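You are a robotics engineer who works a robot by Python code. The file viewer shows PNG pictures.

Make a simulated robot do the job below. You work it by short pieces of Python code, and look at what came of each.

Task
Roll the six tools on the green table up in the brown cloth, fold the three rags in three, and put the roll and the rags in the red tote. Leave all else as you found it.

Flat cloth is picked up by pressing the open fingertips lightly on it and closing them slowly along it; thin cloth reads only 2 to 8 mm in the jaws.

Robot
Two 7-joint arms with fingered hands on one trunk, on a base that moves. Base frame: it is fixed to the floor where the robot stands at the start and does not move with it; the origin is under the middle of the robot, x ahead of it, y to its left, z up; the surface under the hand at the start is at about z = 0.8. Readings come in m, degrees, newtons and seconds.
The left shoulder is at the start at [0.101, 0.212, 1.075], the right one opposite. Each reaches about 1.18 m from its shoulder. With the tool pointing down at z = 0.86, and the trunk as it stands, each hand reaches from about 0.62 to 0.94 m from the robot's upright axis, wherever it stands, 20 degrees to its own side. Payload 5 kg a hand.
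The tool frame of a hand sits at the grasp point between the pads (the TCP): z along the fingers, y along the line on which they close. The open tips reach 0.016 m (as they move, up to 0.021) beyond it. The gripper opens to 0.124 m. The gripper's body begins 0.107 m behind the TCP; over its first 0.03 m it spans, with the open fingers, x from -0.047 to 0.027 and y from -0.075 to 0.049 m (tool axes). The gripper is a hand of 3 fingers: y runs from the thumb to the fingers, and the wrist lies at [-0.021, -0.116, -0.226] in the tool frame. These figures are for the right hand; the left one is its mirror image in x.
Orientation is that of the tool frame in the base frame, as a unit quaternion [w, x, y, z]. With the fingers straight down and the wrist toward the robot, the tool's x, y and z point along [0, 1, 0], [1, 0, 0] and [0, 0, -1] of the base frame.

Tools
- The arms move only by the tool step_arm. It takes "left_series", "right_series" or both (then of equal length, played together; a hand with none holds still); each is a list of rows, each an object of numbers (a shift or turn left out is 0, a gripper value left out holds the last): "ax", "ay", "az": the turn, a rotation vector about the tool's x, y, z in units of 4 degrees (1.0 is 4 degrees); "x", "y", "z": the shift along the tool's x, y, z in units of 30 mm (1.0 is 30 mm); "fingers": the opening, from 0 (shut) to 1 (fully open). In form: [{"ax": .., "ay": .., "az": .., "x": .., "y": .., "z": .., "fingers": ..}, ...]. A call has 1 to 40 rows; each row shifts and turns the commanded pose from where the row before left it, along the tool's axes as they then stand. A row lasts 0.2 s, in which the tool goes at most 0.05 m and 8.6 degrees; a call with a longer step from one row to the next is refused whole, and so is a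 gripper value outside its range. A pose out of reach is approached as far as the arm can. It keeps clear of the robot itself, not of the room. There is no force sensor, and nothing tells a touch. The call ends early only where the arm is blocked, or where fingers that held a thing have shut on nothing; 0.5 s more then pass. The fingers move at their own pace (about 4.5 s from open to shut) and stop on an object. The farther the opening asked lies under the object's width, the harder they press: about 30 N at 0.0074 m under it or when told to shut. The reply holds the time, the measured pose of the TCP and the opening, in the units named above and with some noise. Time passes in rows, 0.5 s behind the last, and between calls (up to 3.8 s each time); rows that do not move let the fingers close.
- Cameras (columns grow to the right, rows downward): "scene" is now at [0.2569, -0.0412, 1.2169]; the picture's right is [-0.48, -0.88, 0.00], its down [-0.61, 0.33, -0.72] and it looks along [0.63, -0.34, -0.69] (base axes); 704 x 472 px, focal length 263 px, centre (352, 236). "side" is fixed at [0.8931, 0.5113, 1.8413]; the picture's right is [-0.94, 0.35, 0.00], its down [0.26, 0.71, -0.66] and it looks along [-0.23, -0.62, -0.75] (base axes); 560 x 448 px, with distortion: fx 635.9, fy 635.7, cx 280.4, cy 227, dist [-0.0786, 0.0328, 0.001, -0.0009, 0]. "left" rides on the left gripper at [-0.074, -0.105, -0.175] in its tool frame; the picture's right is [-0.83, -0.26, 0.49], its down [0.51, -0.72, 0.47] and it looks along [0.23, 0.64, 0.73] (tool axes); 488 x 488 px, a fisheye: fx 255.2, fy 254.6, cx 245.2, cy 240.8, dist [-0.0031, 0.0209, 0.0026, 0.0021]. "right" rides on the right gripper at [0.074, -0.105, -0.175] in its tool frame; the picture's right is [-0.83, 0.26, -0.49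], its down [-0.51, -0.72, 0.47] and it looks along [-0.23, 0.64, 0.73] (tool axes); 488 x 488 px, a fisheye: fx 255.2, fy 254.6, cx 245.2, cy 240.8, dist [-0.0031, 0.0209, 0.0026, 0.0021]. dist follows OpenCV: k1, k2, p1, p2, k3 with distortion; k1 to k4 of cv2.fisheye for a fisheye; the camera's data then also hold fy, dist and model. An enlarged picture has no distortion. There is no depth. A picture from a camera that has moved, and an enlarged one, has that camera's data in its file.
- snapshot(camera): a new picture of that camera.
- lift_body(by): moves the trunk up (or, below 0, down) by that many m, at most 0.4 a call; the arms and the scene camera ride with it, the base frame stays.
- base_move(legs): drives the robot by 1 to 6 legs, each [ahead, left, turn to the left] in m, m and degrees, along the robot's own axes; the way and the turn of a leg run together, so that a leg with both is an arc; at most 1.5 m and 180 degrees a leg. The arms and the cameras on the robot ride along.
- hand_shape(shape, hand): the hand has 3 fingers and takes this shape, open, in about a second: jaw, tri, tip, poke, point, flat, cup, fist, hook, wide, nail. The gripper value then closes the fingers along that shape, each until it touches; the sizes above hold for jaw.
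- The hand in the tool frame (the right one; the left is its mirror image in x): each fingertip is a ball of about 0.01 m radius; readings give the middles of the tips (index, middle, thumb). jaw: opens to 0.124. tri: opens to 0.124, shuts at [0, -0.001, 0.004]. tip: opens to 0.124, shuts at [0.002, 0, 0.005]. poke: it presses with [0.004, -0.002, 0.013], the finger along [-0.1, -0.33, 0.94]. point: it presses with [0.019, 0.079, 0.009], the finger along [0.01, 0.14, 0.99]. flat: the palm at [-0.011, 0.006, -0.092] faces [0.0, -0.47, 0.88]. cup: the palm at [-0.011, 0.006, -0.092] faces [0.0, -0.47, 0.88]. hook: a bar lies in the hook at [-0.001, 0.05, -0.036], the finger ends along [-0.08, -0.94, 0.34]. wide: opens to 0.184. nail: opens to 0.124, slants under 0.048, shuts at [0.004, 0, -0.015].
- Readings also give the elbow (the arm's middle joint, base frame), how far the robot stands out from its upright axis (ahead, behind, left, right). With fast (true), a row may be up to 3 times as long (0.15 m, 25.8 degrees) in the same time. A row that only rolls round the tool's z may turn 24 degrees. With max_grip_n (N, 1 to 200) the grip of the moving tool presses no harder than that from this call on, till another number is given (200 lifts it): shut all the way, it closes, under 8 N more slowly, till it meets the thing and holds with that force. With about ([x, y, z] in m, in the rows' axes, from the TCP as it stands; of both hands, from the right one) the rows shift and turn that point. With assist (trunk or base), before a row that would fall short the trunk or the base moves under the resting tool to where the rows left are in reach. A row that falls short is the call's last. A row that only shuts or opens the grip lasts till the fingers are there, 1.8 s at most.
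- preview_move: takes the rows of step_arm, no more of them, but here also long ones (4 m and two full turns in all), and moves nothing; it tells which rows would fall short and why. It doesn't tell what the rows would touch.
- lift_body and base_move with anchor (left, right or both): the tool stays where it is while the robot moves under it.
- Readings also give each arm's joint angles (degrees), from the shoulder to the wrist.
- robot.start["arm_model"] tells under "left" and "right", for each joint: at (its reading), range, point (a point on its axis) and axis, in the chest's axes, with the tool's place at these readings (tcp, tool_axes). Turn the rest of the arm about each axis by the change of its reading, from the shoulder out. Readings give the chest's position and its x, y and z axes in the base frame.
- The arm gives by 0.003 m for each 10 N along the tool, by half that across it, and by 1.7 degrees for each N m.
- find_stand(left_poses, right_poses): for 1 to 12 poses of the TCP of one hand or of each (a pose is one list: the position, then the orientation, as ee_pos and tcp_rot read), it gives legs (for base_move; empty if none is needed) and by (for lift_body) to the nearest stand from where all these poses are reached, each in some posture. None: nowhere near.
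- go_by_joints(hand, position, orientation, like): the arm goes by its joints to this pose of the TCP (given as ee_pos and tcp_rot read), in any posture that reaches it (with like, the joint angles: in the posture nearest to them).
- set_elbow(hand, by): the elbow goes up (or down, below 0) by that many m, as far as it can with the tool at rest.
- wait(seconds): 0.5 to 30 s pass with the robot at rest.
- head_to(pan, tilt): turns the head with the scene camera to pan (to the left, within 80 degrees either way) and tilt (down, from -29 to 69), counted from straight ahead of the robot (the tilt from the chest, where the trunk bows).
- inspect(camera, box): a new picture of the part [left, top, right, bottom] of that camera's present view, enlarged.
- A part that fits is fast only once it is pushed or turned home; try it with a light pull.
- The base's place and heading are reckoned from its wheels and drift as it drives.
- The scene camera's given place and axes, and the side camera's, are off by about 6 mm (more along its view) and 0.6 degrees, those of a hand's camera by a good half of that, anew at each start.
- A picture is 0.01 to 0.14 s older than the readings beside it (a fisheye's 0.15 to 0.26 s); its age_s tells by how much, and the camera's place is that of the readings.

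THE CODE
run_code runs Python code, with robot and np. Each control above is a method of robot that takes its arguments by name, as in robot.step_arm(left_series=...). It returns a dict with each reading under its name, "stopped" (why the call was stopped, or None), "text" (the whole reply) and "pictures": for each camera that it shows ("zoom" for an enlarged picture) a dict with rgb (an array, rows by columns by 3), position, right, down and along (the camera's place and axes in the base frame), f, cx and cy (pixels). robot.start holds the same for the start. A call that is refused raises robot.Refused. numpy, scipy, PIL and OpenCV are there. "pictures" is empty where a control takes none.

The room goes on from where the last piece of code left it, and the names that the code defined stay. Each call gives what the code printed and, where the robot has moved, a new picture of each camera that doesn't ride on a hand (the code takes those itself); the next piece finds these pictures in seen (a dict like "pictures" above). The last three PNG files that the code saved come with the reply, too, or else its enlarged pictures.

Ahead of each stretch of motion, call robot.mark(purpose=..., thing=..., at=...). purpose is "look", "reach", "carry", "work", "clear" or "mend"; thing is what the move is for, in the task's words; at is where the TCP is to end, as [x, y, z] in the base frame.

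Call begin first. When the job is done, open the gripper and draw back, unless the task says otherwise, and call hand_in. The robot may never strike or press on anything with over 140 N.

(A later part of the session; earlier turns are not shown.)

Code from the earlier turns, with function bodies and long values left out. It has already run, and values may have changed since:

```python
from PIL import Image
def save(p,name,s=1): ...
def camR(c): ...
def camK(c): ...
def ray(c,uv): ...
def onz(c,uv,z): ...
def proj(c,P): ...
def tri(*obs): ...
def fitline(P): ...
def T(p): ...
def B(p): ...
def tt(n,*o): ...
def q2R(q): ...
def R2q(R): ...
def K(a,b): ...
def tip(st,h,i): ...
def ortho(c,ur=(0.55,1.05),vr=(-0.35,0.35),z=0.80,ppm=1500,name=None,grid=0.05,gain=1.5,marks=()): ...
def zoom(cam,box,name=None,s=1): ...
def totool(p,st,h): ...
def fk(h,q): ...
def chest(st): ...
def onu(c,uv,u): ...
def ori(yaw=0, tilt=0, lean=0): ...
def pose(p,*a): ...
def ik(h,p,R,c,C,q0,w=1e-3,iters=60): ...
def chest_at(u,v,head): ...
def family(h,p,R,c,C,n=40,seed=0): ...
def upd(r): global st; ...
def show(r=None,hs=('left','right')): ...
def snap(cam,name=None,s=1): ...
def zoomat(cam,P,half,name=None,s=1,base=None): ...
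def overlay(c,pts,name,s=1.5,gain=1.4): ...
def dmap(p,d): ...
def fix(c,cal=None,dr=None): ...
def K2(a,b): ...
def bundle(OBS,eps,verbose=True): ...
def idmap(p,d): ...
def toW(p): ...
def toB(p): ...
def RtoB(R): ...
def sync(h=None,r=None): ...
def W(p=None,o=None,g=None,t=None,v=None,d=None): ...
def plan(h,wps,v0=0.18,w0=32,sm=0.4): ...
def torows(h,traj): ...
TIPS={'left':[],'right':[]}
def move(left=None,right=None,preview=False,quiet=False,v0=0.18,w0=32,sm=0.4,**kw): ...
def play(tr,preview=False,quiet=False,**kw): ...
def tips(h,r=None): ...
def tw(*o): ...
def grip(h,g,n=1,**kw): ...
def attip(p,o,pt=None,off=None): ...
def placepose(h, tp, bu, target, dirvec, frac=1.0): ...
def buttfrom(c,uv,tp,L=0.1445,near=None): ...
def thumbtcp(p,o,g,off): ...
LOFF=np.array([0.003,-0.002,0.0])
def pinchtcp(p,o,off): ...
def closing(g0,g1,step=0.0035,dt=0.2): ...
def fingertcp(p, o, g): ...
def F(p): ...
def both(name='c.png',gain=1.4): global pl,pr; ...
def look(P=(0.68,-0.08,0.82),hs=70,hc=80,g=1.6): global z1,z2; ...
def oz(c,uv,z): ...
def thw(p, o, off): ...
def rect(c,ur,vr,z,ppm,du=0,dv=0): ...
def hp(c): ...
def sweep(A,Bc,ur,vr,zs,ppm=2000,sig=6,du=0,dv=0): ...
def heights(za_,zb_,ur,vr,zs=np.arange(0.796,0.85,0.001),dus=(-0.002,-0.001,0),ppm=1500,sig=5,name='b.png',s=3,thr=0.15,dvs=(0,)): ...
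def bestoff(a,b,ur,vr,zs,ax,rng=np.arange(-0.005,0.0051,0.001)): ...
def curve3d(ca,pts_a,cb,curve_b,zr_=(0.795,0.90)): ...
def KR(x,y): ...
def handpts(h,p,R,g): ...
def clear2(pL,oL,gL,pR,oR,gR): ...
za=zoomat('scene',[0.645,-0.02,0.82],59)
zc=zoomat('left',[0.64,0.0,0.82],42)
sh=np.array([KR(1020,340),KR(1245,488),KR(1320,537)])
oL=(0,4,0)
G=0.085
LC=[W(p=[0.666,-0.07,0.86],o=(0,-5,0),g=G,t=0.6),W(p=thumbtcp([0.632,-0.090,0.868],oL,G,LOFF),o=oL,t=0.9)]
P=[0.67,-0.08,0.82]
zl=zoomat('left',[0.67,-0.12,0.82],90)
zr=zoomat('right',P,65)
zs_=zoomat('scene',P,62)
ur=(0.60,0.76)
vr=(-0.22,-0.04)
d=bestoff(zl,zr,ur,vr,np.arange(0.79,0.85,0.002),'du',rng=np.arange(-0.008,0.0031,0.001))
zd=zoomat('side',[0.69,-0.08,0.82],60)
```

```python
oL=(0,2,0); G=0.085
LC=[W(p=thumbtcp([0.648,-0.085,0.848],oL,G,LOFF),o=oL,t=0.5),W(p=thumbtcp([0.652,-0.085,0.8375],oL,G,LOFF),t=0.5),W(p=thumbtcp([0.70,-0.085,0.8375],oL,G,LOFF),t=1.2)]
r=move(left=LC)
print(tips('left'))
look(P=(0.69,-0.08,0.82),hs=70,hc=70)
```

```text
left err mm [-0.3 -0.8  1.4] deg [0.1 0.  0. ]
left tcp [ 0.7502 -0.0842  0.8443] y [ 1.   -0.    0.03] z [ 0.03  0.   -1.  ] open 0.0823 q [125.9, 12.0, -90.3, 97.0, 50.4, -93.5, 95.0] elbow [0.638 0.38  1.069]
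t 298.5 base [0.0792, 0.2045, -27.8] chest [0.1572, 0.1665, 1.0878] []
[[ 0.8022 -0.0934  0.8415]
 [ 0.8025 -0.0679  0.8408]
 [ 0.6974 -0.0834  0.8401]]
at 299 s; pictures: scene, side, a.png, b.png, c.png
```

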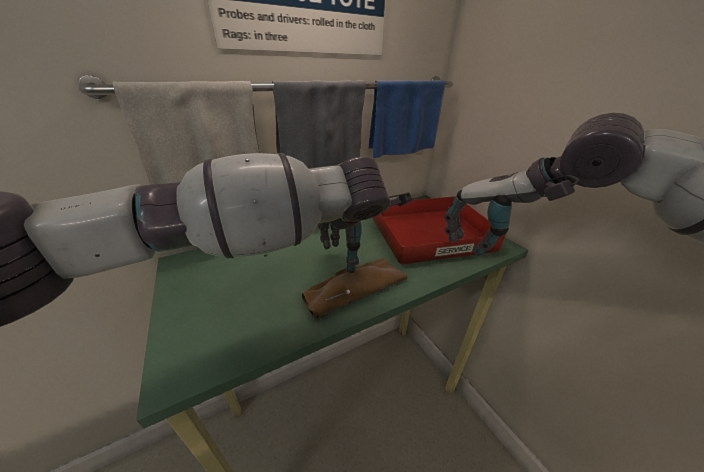

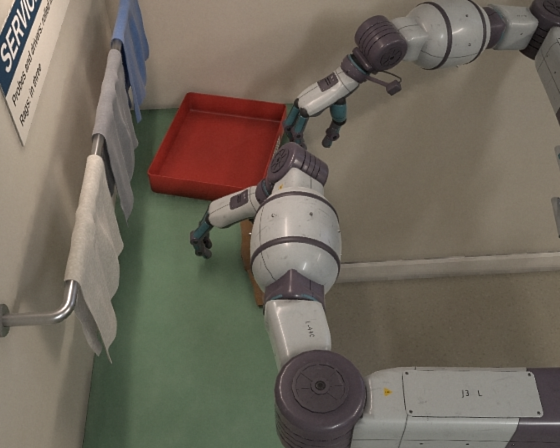

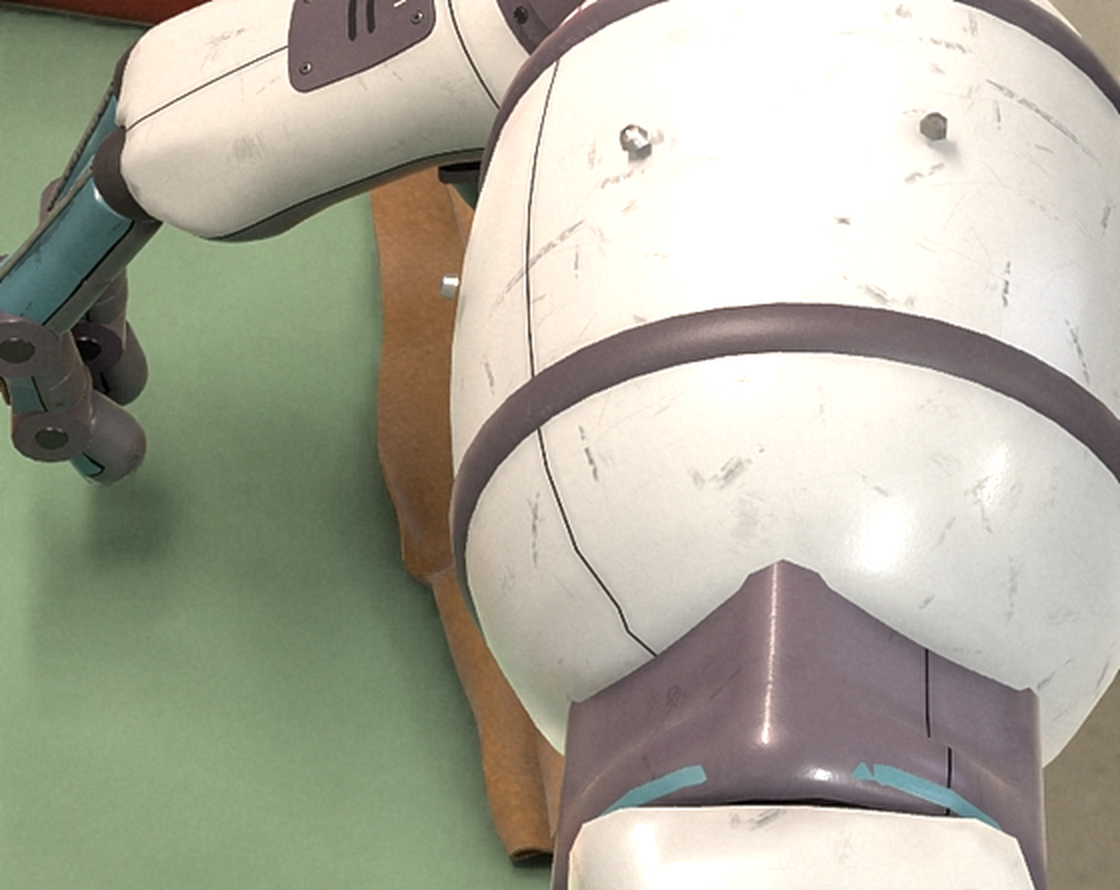

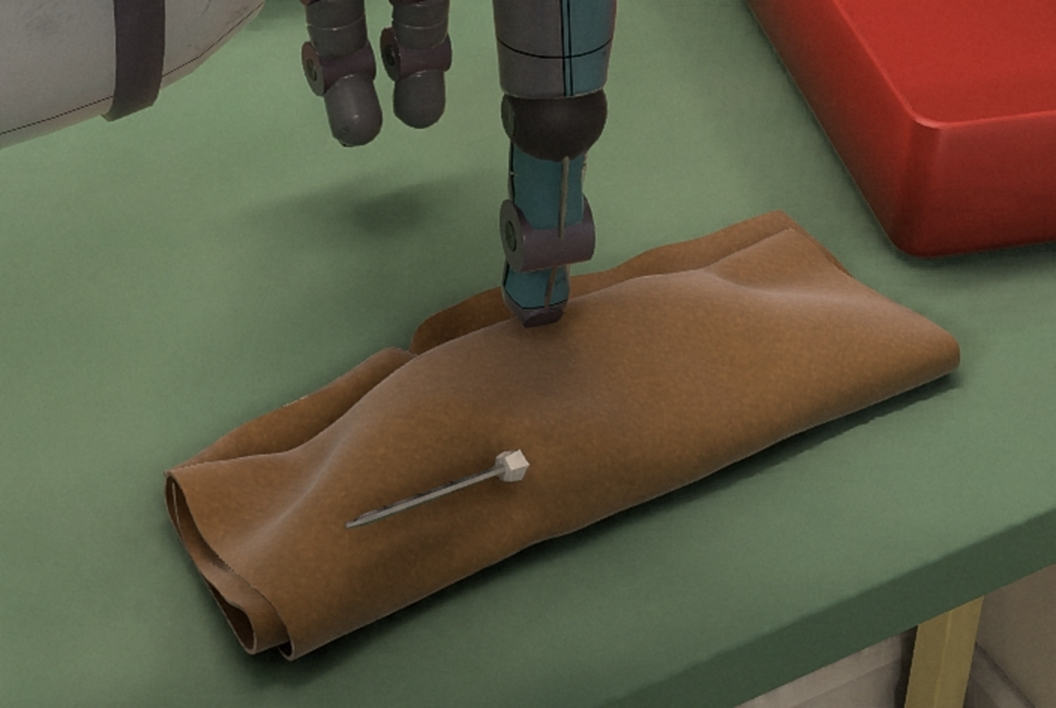

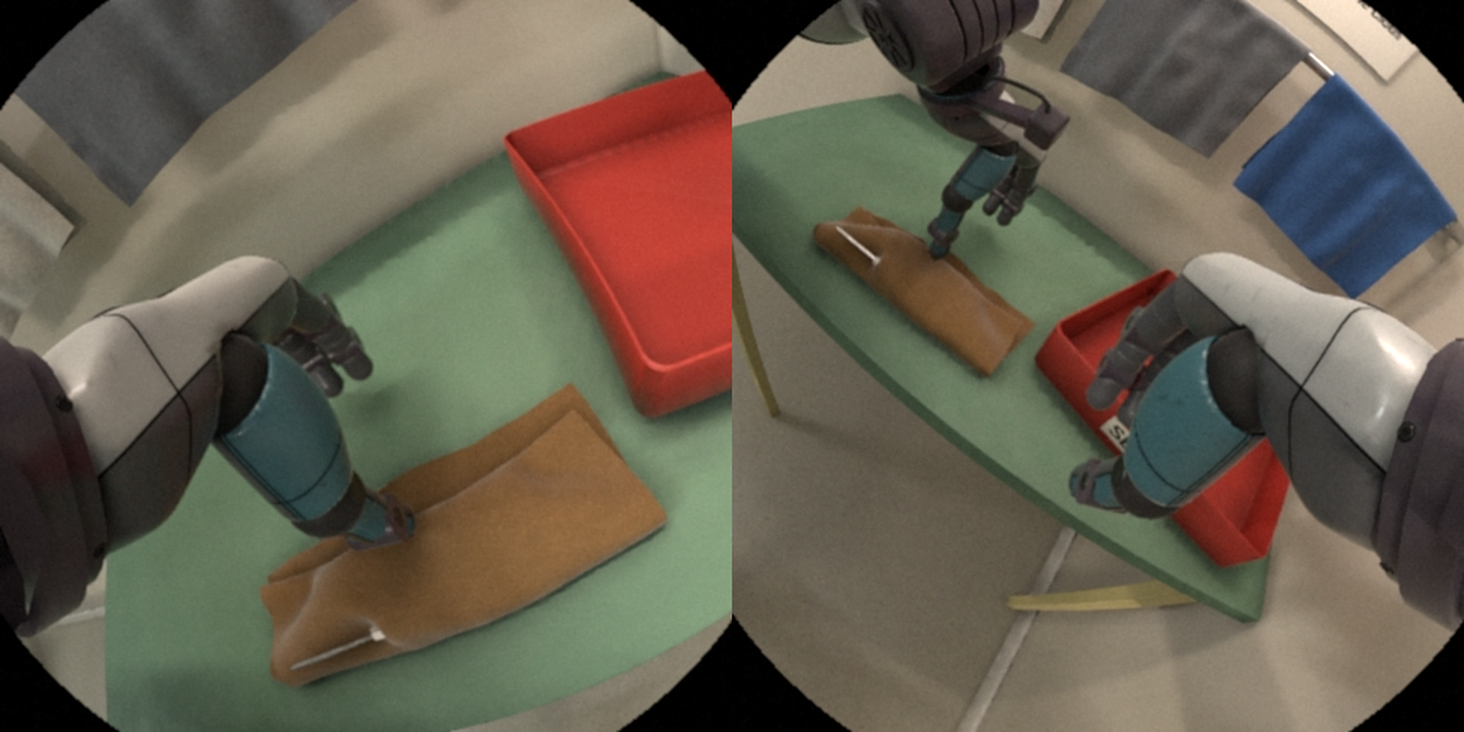

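```python
oL=(0,4,0); G=0.085
robot.mark(purpose="mend",thing="white tool in the roll",at=F(thumbtcp([0.649,-0.062,0.831],oL,G,LOFF)))
LC=[W(p=thumbtcp([0.69,-0.08,0.853],oL,G,LOFF),o=oL,t=0.4),W(p=thumbtcp([0.651,-0.063,0.853],oL,G,LOFF),t=0.6),W(p=thumbtcp([0.649,-0.062,0.8305],oL,G,LOFF),t=1.0)]
r=move(left=LC)
print(tips('left'))
def look2(P,hs=59,hl=50,hr=45):
    global za,zc,zd
    za=zoomat('scene',P,hs); save(np.clip(za['rgb']*1.9,0,255).astype(np.uint8),'a.png',1.6)
    zc=zoomat('left',P,hl); zd=zoomat('right',P,hr)
    save(np.clip(np.hstack([zc['rgb'],zd['rgb']])*2.0,0,255).astype(np.uint8),'b.png',1.5)
look2([0.65,-0.03,0.82])
```

```text
left err mm [-0.5 -1.2  3. ] deg [ 0.3 -0.  -0.1]
left tcp [ 0.6988 -0.0615  0.8407] y [ 1.   -0.    0.06] z [ 0.06 -0.   -1.  ] open 0.0815 q [125.8, 14.0, -91.3, 106.6, 49.0, -98.0, 101.2] elbow [0.639 0.397 1.068]
t 301.3 base [0.0792, 0.2045, -27.8] chest [0.1569, 0.1666, 1.0879] []
[[ 0.7508 -0.0707  0.8396]
 [ 0.7511 -0.0452  0.8389]
 [ 0.6461 -0.0609  0.8348]]
at 302 s; pictures: scene, side, a.png, b.png
```

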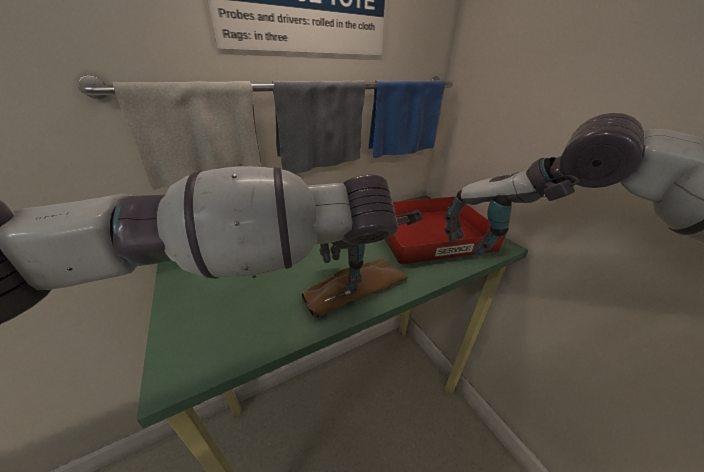

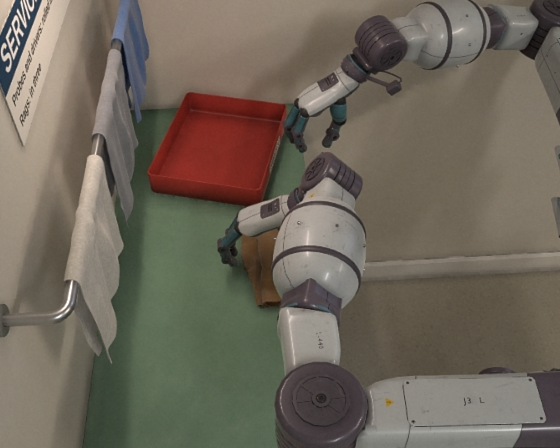

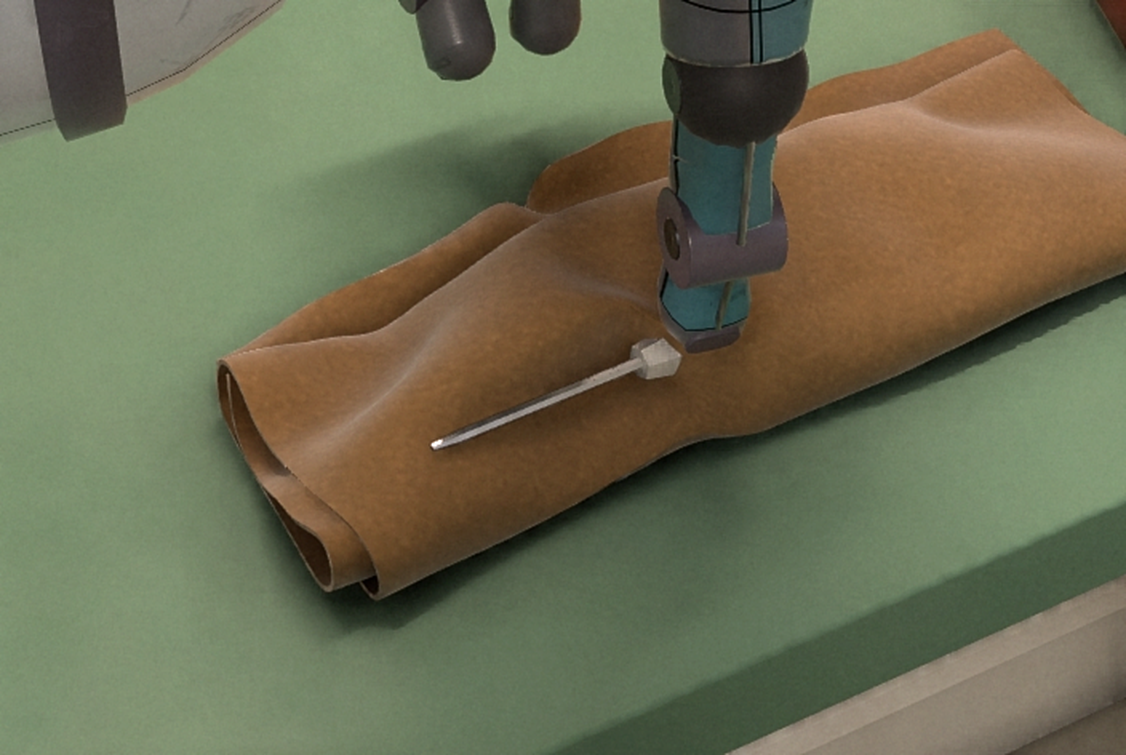

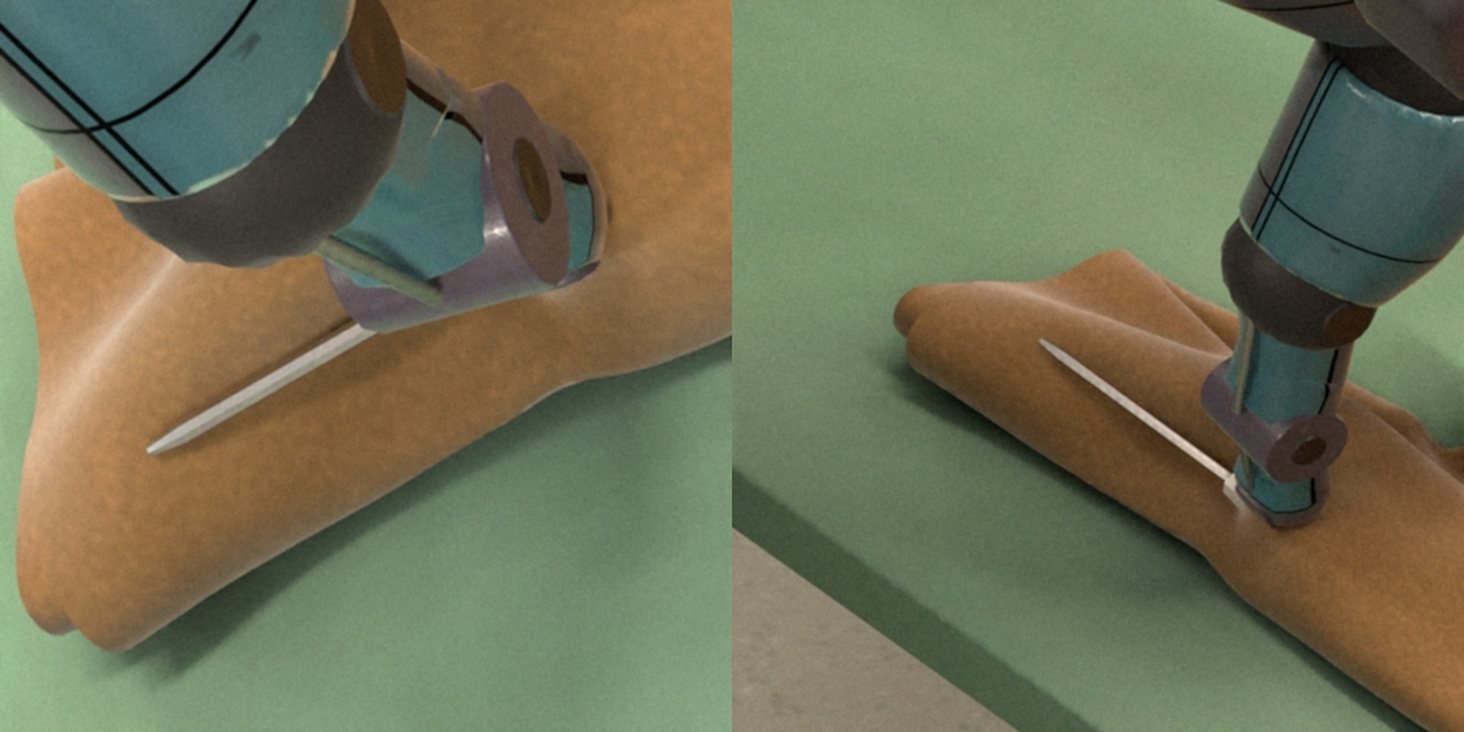

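```python
print('tip',tw((za,(432/1.6,446/1.6)),(zc,K(149,452)),(zd,KR(1041,342))))
print('tip s+r',tw((za,(432/1.6,446/1.6)),(zd,KR(1041,342))),'l+r',tw((zc,K(149,452)),(zd,KR(1041,342))))
print('root',tw((za,(640/1.6,364/1.6)),(zd,KR(1230,482))))
im=Image.fromarray(np.clip(za['rgb']*2.0,0,255).astype(np.uint8)).crop((240,170,480,330)).resize((1200,800),Image.BICUBIC); im.save('a.png')
ur=(0.60,0.70); vr=(-0.06,0.04)
d=bestoff(za,zc,ur,vr,np.arange(0.79,0.85,0.002),'dv'); print(d)
Z2,C2=heights(za,zc,ur,vr,zs=np.arange(0.795,0.84,0.001),dus=(0,),dvs=(d-0.001,d,d+0.001),ppm=2500,sig=7,name='b.png',thr=0.1)
```

```text
tip (array([0.6444, 0.0065, 0.8228]), array([0.0006, 0.003 , 0.003 ]))
tip s+r (array([0.6451, 0.0055, 0.8207]), array([0.0013, 0.0013])) l+r (array([0.6489, 0.0141, 0.8138]), array([0.0025, 0.0025]))
root (array([ 0.6511, -0.0492,  0.8148]), array([0.0019, 0.0019]))
[0.26 0.26 0.26 0.27 0.27 0.28 0.29 0.3  0.31 0.31 0.32]
0.005
at 302 s; pictures: a.png, b.png
```

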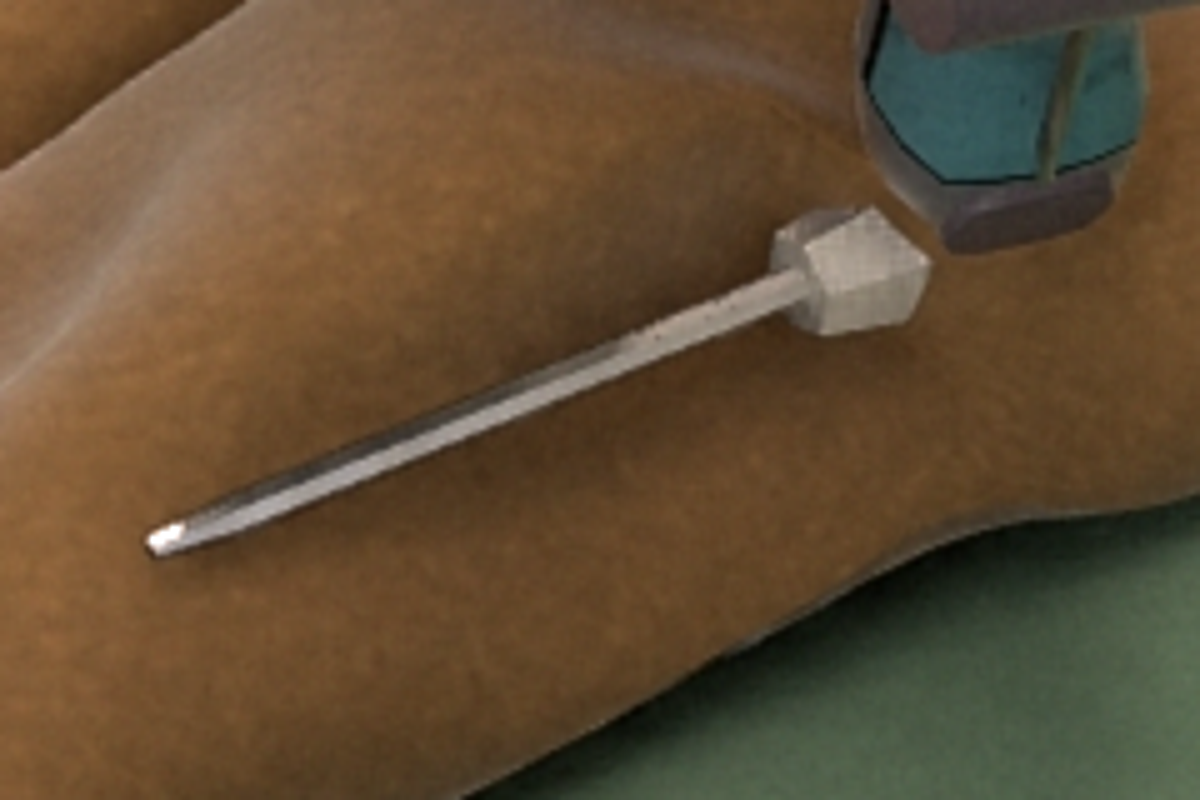

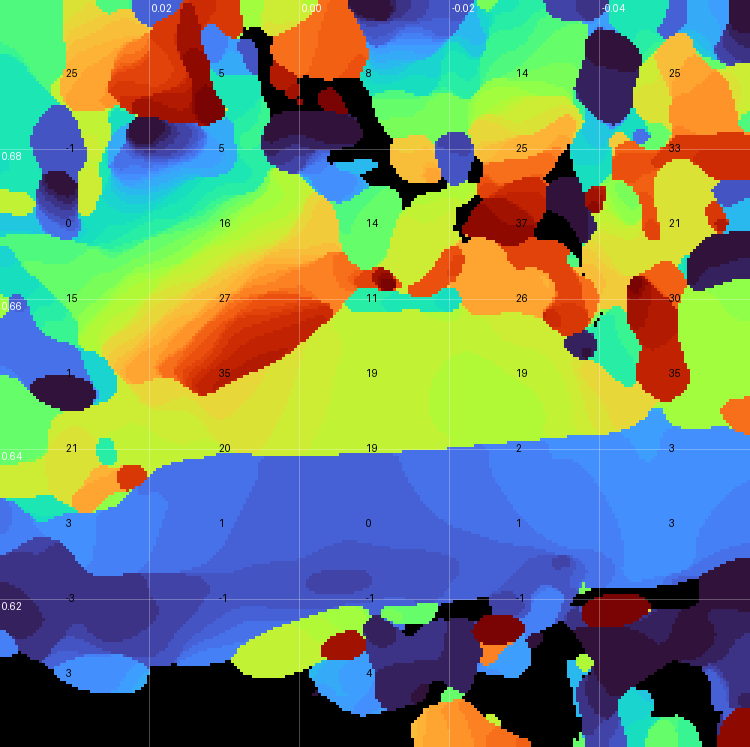

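```python
oL=(0,8,0); G=0.085
robot.mark(purpose="mend",thing="white tool in the roll",at=F(thumbtcp([0.635,0.028,0.84],oL,G,LOFF)))
LC=[W(p=thumbtcp([0.649,-0.06,0.857],oL,G,LOFF),o=oL,t=0.6),W(p=thumbtcp([0.636,0.015,0.86],oL,G,LOFF),t=0.8),W(p=thumbtcp([0.633,0.030,0.848],oL,G,LOFF),t=0.4)]
r=move(left=LC)
print(tips('left'))
look2([0.645,-0.02,0.825],hl=70)
zs_=zoomat('side',[0.66,-0.06,0.82],60); save(np.clip(zs_['rgb']*1.8,0,255).astype(np.uint8),'c.png',2)
```

```text
left err mm [-0.3 -0.8  1.5] deg [-0.1 -0.  -0. ]
left tcp [0.6825 0.0309 0.8604] y [ 0.99 -0.    0.14] z [ 0.14 -0.   -0.99] open 0.0836 q [127.8, 24.4, -92.3, 120.7, 46.5, -100.7, 103.9] elbow [0.633 0.484 1.083]
t 304.8 base [0.0792, 0.2045, -27.8] chest [0.1572, 0.1663, 1.0873] []
[[0.7344 0.0217 0.8633]
 [0.7347 0.0472 0.8626]
 [0.6291 0.0304 0.8497]]
at 305 s; pictures: scene, side, a.png, b.png, c.png
```

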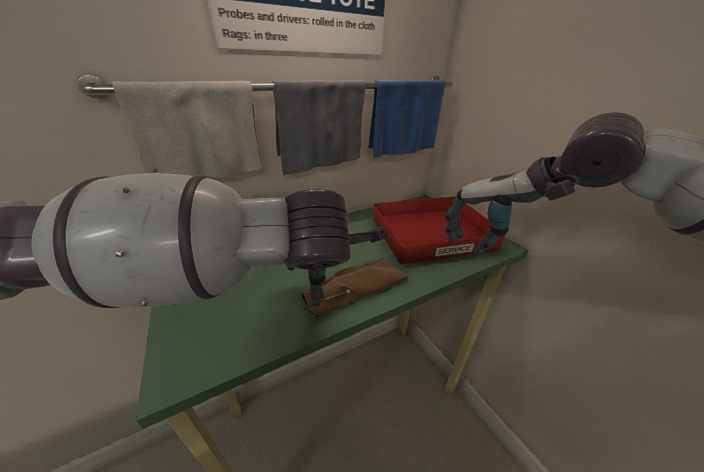

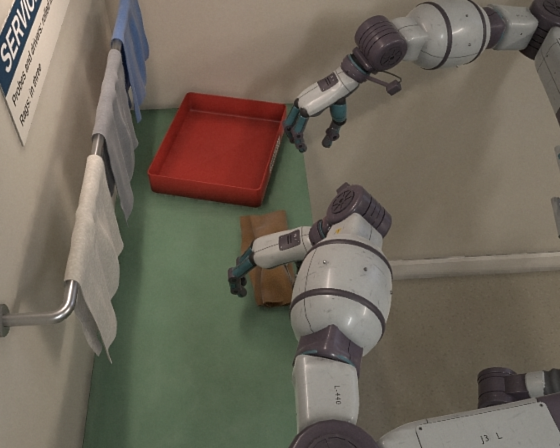

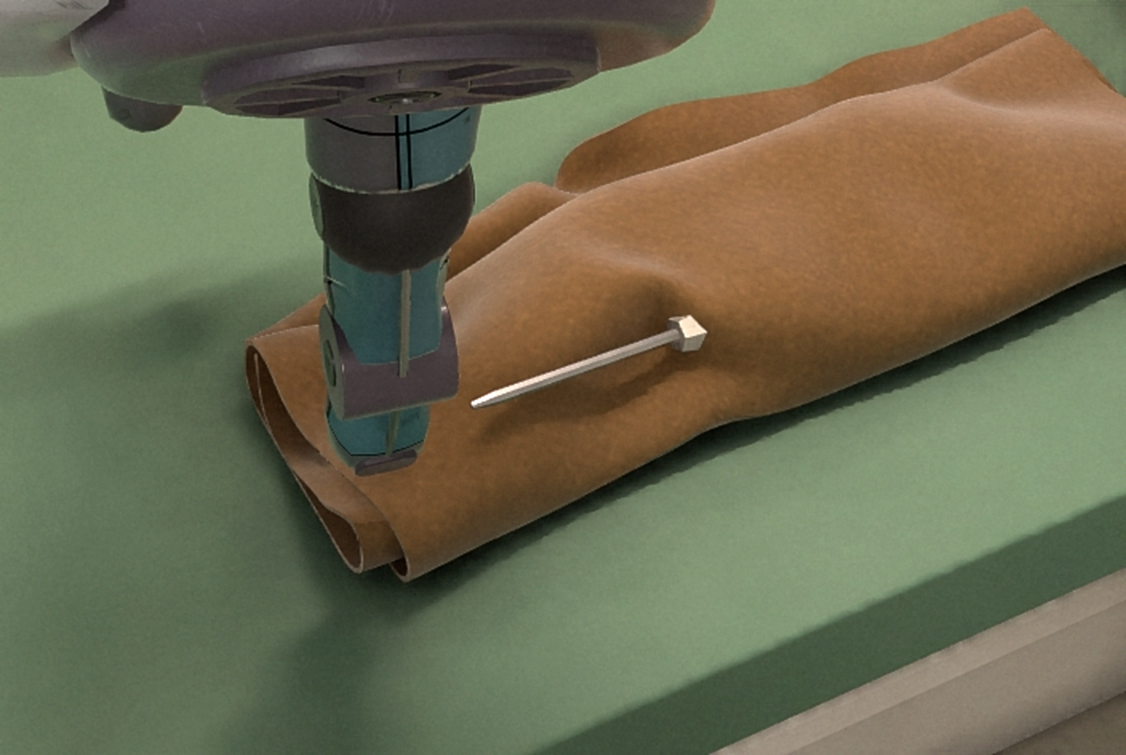

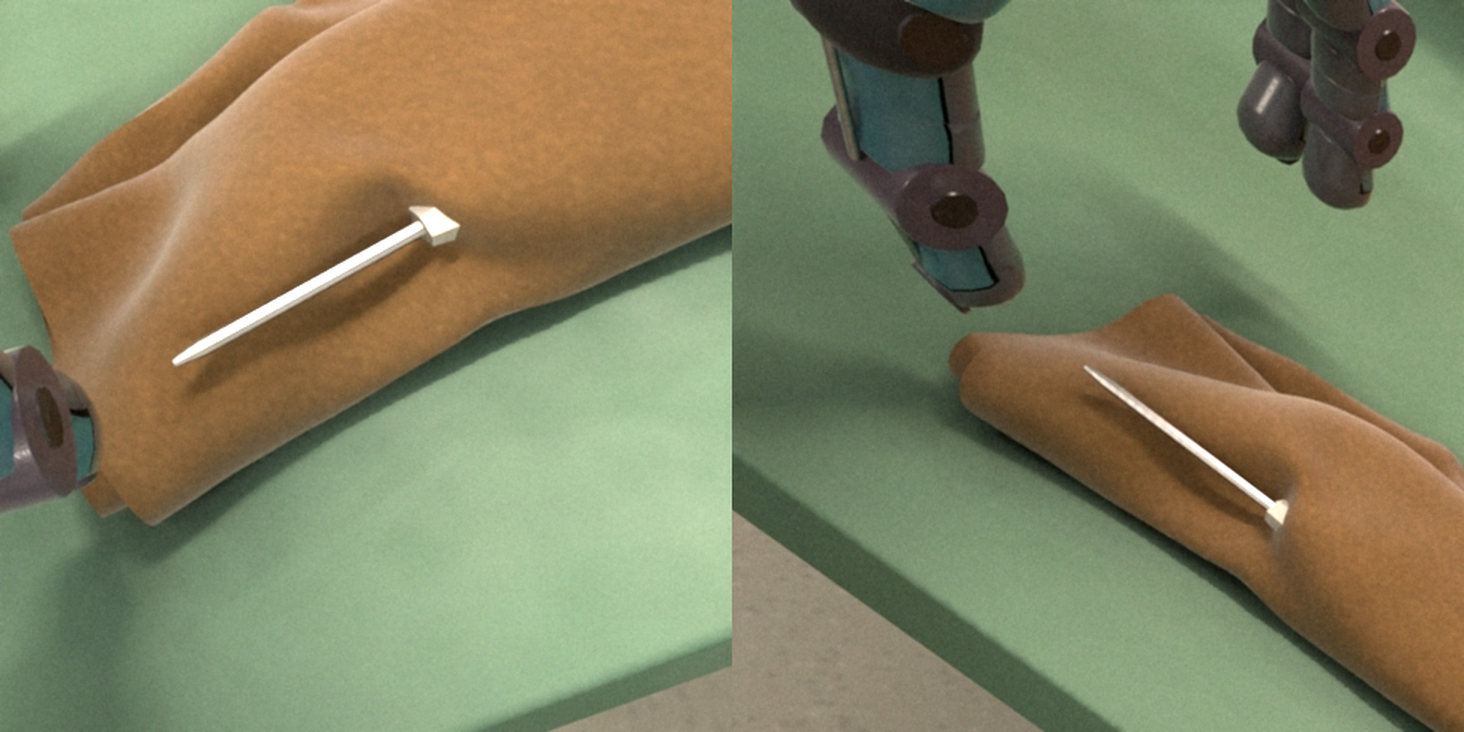

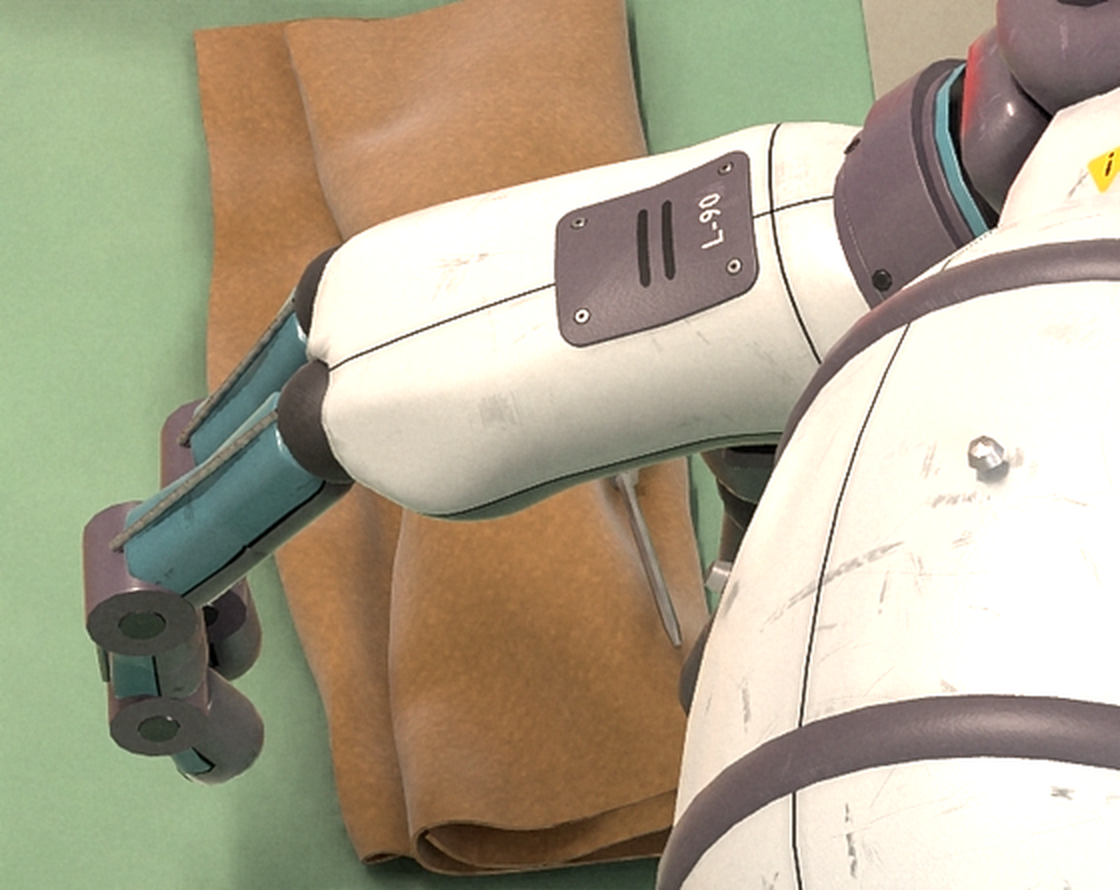

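```python
A_tip=tw((za,(472/1.6,404/1.6)),(zc,K(174,362)),(zs_,(678/2,645/2))); print('tip',A_tip, tw((za,(472/1.6,404/1.6)),(zs_,(678/2,645/2))),tw((zd,KR(1086,368)),(zs_,(678/2,645/2))))
A_root=tw((za,(676/1.6,336/1.6)),(zc,K(421,228)),(zs_,(628/2,487/2))); print('root',A_root, tw((za,(676/1.6,336/1.6)),(zs_,(628/2,487/2))),tw((zd,KR(1272,508)),(zs_,(628/2,487/2))))
print('nail bottom',tw((za,(388/1.6,469/1.6)),(zd,KR(962,306))))
# told thumb centre in the pictures
for c,s,ox in ((za,1.6,0),(zc,1.5,0),(zd,1.5,732),(zs_,2,0)):
    print(c['name'],proj(fix(c),B(tips('left')[2]+LOFF))*s+[ox,0])
```

```text
tip (array([0.6404, 0.0057, 0.8338]), array([0.0009, 0.0009, 0.0004])) (array([0.6403, 0.0051, 0.8329]), array([0.0003, 0.0003])) (array([0.6398, 0.0021, 0.8281]), array([0.0002, 0.0002]))
root (array([ 0.6481, -0.0471,  0.8228]), array([0.0014, 0.0013, 0.0016])) (array([ 0.6476, -0.0475,  0.822 ]), array([0.0013, 0.0013])) (array([ 0.6475, -0.05  ,  0.8172]), array([0.0006, 0.0006]))
nail bottom (array([0.63  , 0.0276, 0.8323]), array([0.0016, 0.0016]))
scene [378.6312 411.6492]
left [ 50.5348 429.9765]
right [962.2444 238.7964]
side [726.3921 684.2975]
at 305 s; pictures: none, as the robot has not moved
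```

```python
oL=(0,8,0); G=0.085
def tt(p): return thumbtcp(np.array(p)-[0,0,0.0015],oL,G,LOFF)
robot.mark(purpose="mend",thing="white tool in the roll",at=F(tt([0.648,-0.04,0.829])))
LC=[W(p=tt([0.6395,0.026,0.8365]),t=0.6),W(p=tt([0.641,0.015,0.835]),t=0.6),W(p=tt([0.644,-0.008,0.8325]),t=1.4)]
r=move(left=LC)
print(tips('left'))
look2([0.645,-0.035,0.825],hl=60)
zs_=zoomat('side',[0.66,-0.08,0.82],70); save(np.clip(zs_['rgb']*1.8,0,255).astype(np.uint8),'c.png',2)
```

```text
left err mm [-0.8 -1.1  1. ] deg [-0.1 -0.  -0. ]
left tcp [ 0.6929 -0.0075  0.8429] y [ 0.99 -0.    0.14] z [ 0.14 -0.   -0.99] open 0.0823 q [126.4, 19.9, -93.0, 115.3, 44.9, -99.7, 103.7] elbow [0.638 0.447 1.072]
t 308.2 base [0.0792, 0.2045, -27.8] chest [0.1571, 0.1664, 1.088] []
[[ 0.7448 -0.0167  0.8458]
 [ 0.7452  0.0088  0.8451]
 [ 0.64   -0.007   0.8321]]
at 308 s; pictures: scene, side, a.png, b.png, c.png
```

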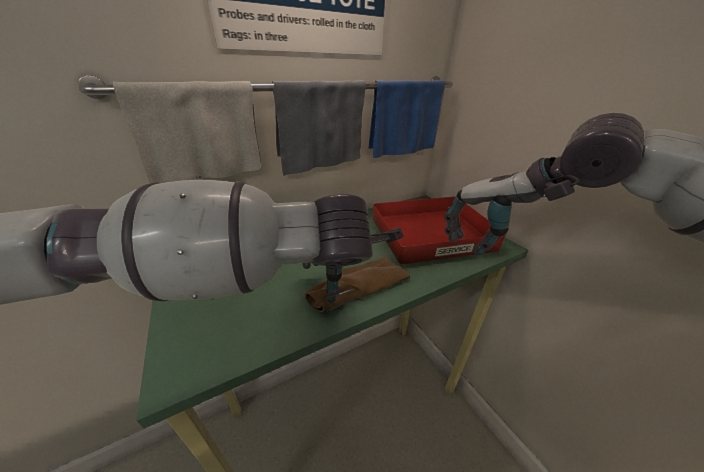

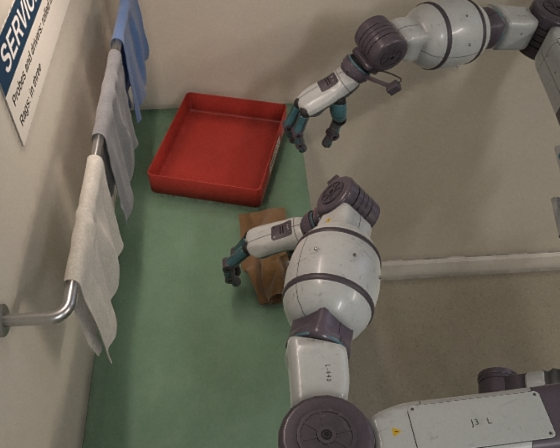

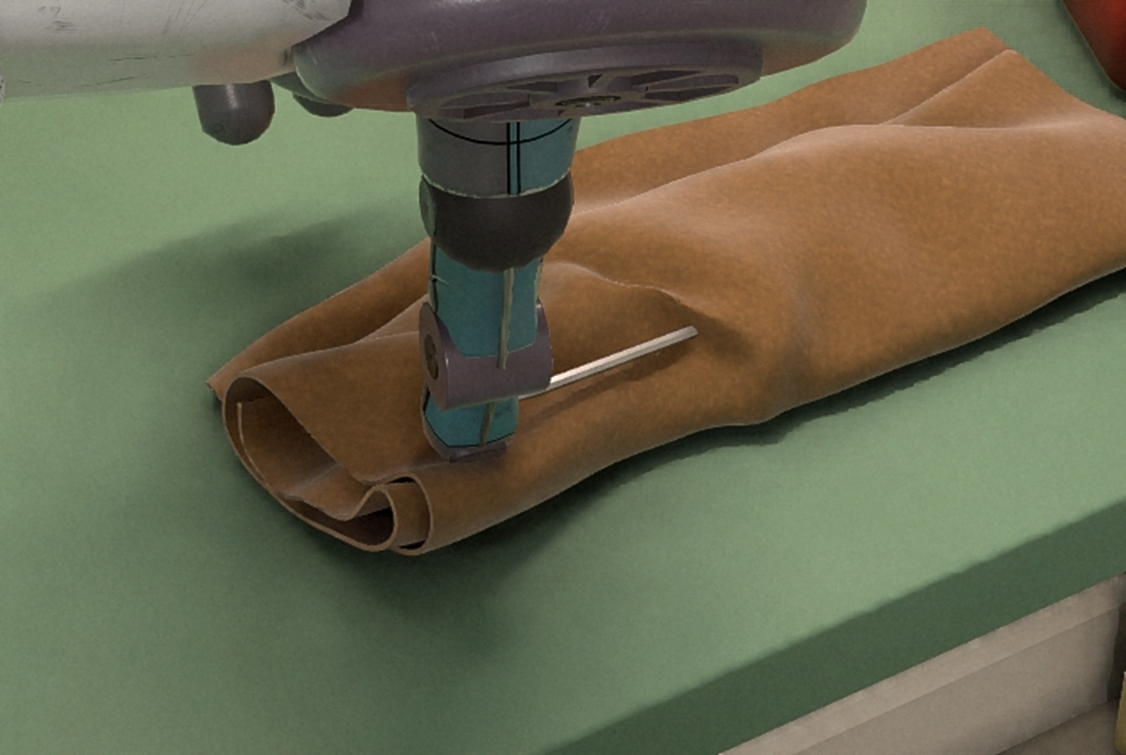

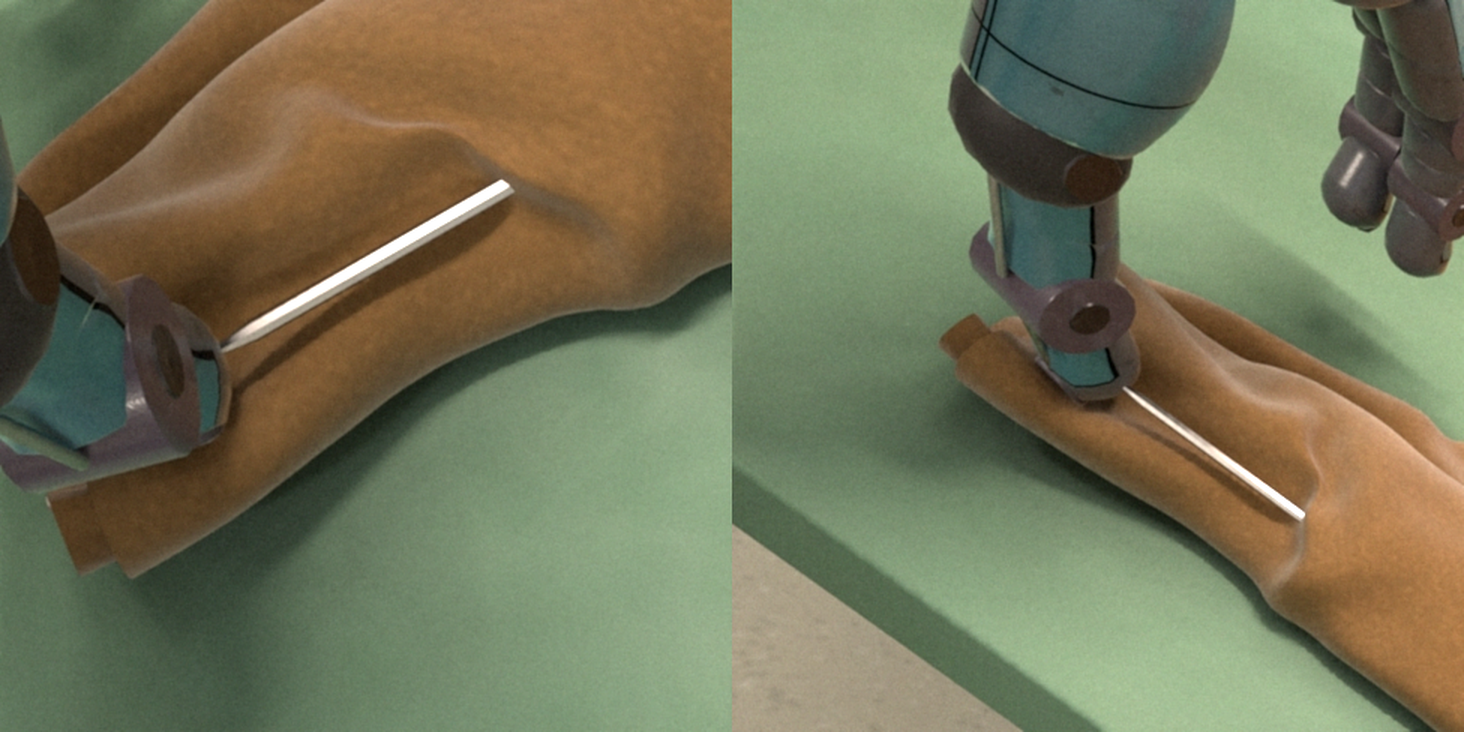

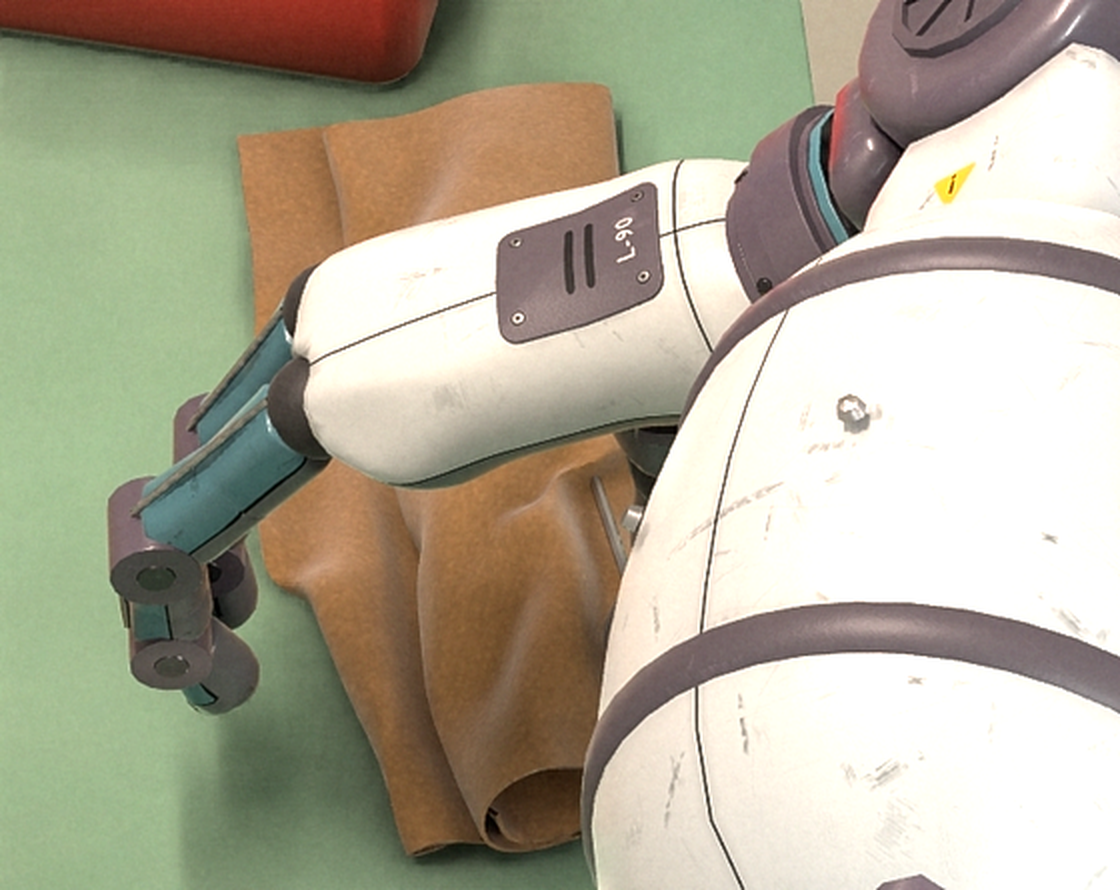

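```python
print('tip',tw((zc,K(222,349)),(zd,KR(1124,388))),'hole',tw((za,(695/1.6,330/1.6)),(zc,K(509,186)),(zs_,(596/2,478/2))))
LC=[W(p=tt([0.6445,-0.013,0.8385]),t=0.6),W(p=tt([0.646,-0.030,0.8400]),t=1.1)]
r=move(left=LC)
print(tips('left'))
look2([0.645,-0.045,0.825],hl=60)
zs_=zoomat('side',[0.66,-0.08,0.82],70); save(np.clip(zs_['rgb']*1.8,0,255).astype(np.uint8),'c.png',2)
```

```text
tip (array([ 0.6527, -0.0124,  0.8132]), array([0.0002, 0.0002])) hole (array([ 0.6517, -0.0691,  0.8218]), array([0.0012, 0.001 , 0.0007]))
left err mm [-0.4 -1.3  1. ] deg [-0.1 -0.  -0. ]
left tcp [ 0.6954 -0.0297  0.8504] y [ 0.99 -0.    0.14] z [ 0.14 -0.   -0.99] open 0.0851 q [127.0, 17.3, -92.6, 112.6, 45.7, -99.8, 103.4] elbow [0.639 0.425 1.076]
t 310.9 base [0.0792, 0.2045, -27.8] chest [0.1571, 0.1663, 1.0876] []
[[ 0.7473 -0.0389  0.8533]
 [ 0.7476 -0.0134  0.8526]
 [ 0.6431 -0.0298  0.8386]]
at 311 s; pictures: scene, side, a.png, b.png, c.png
```

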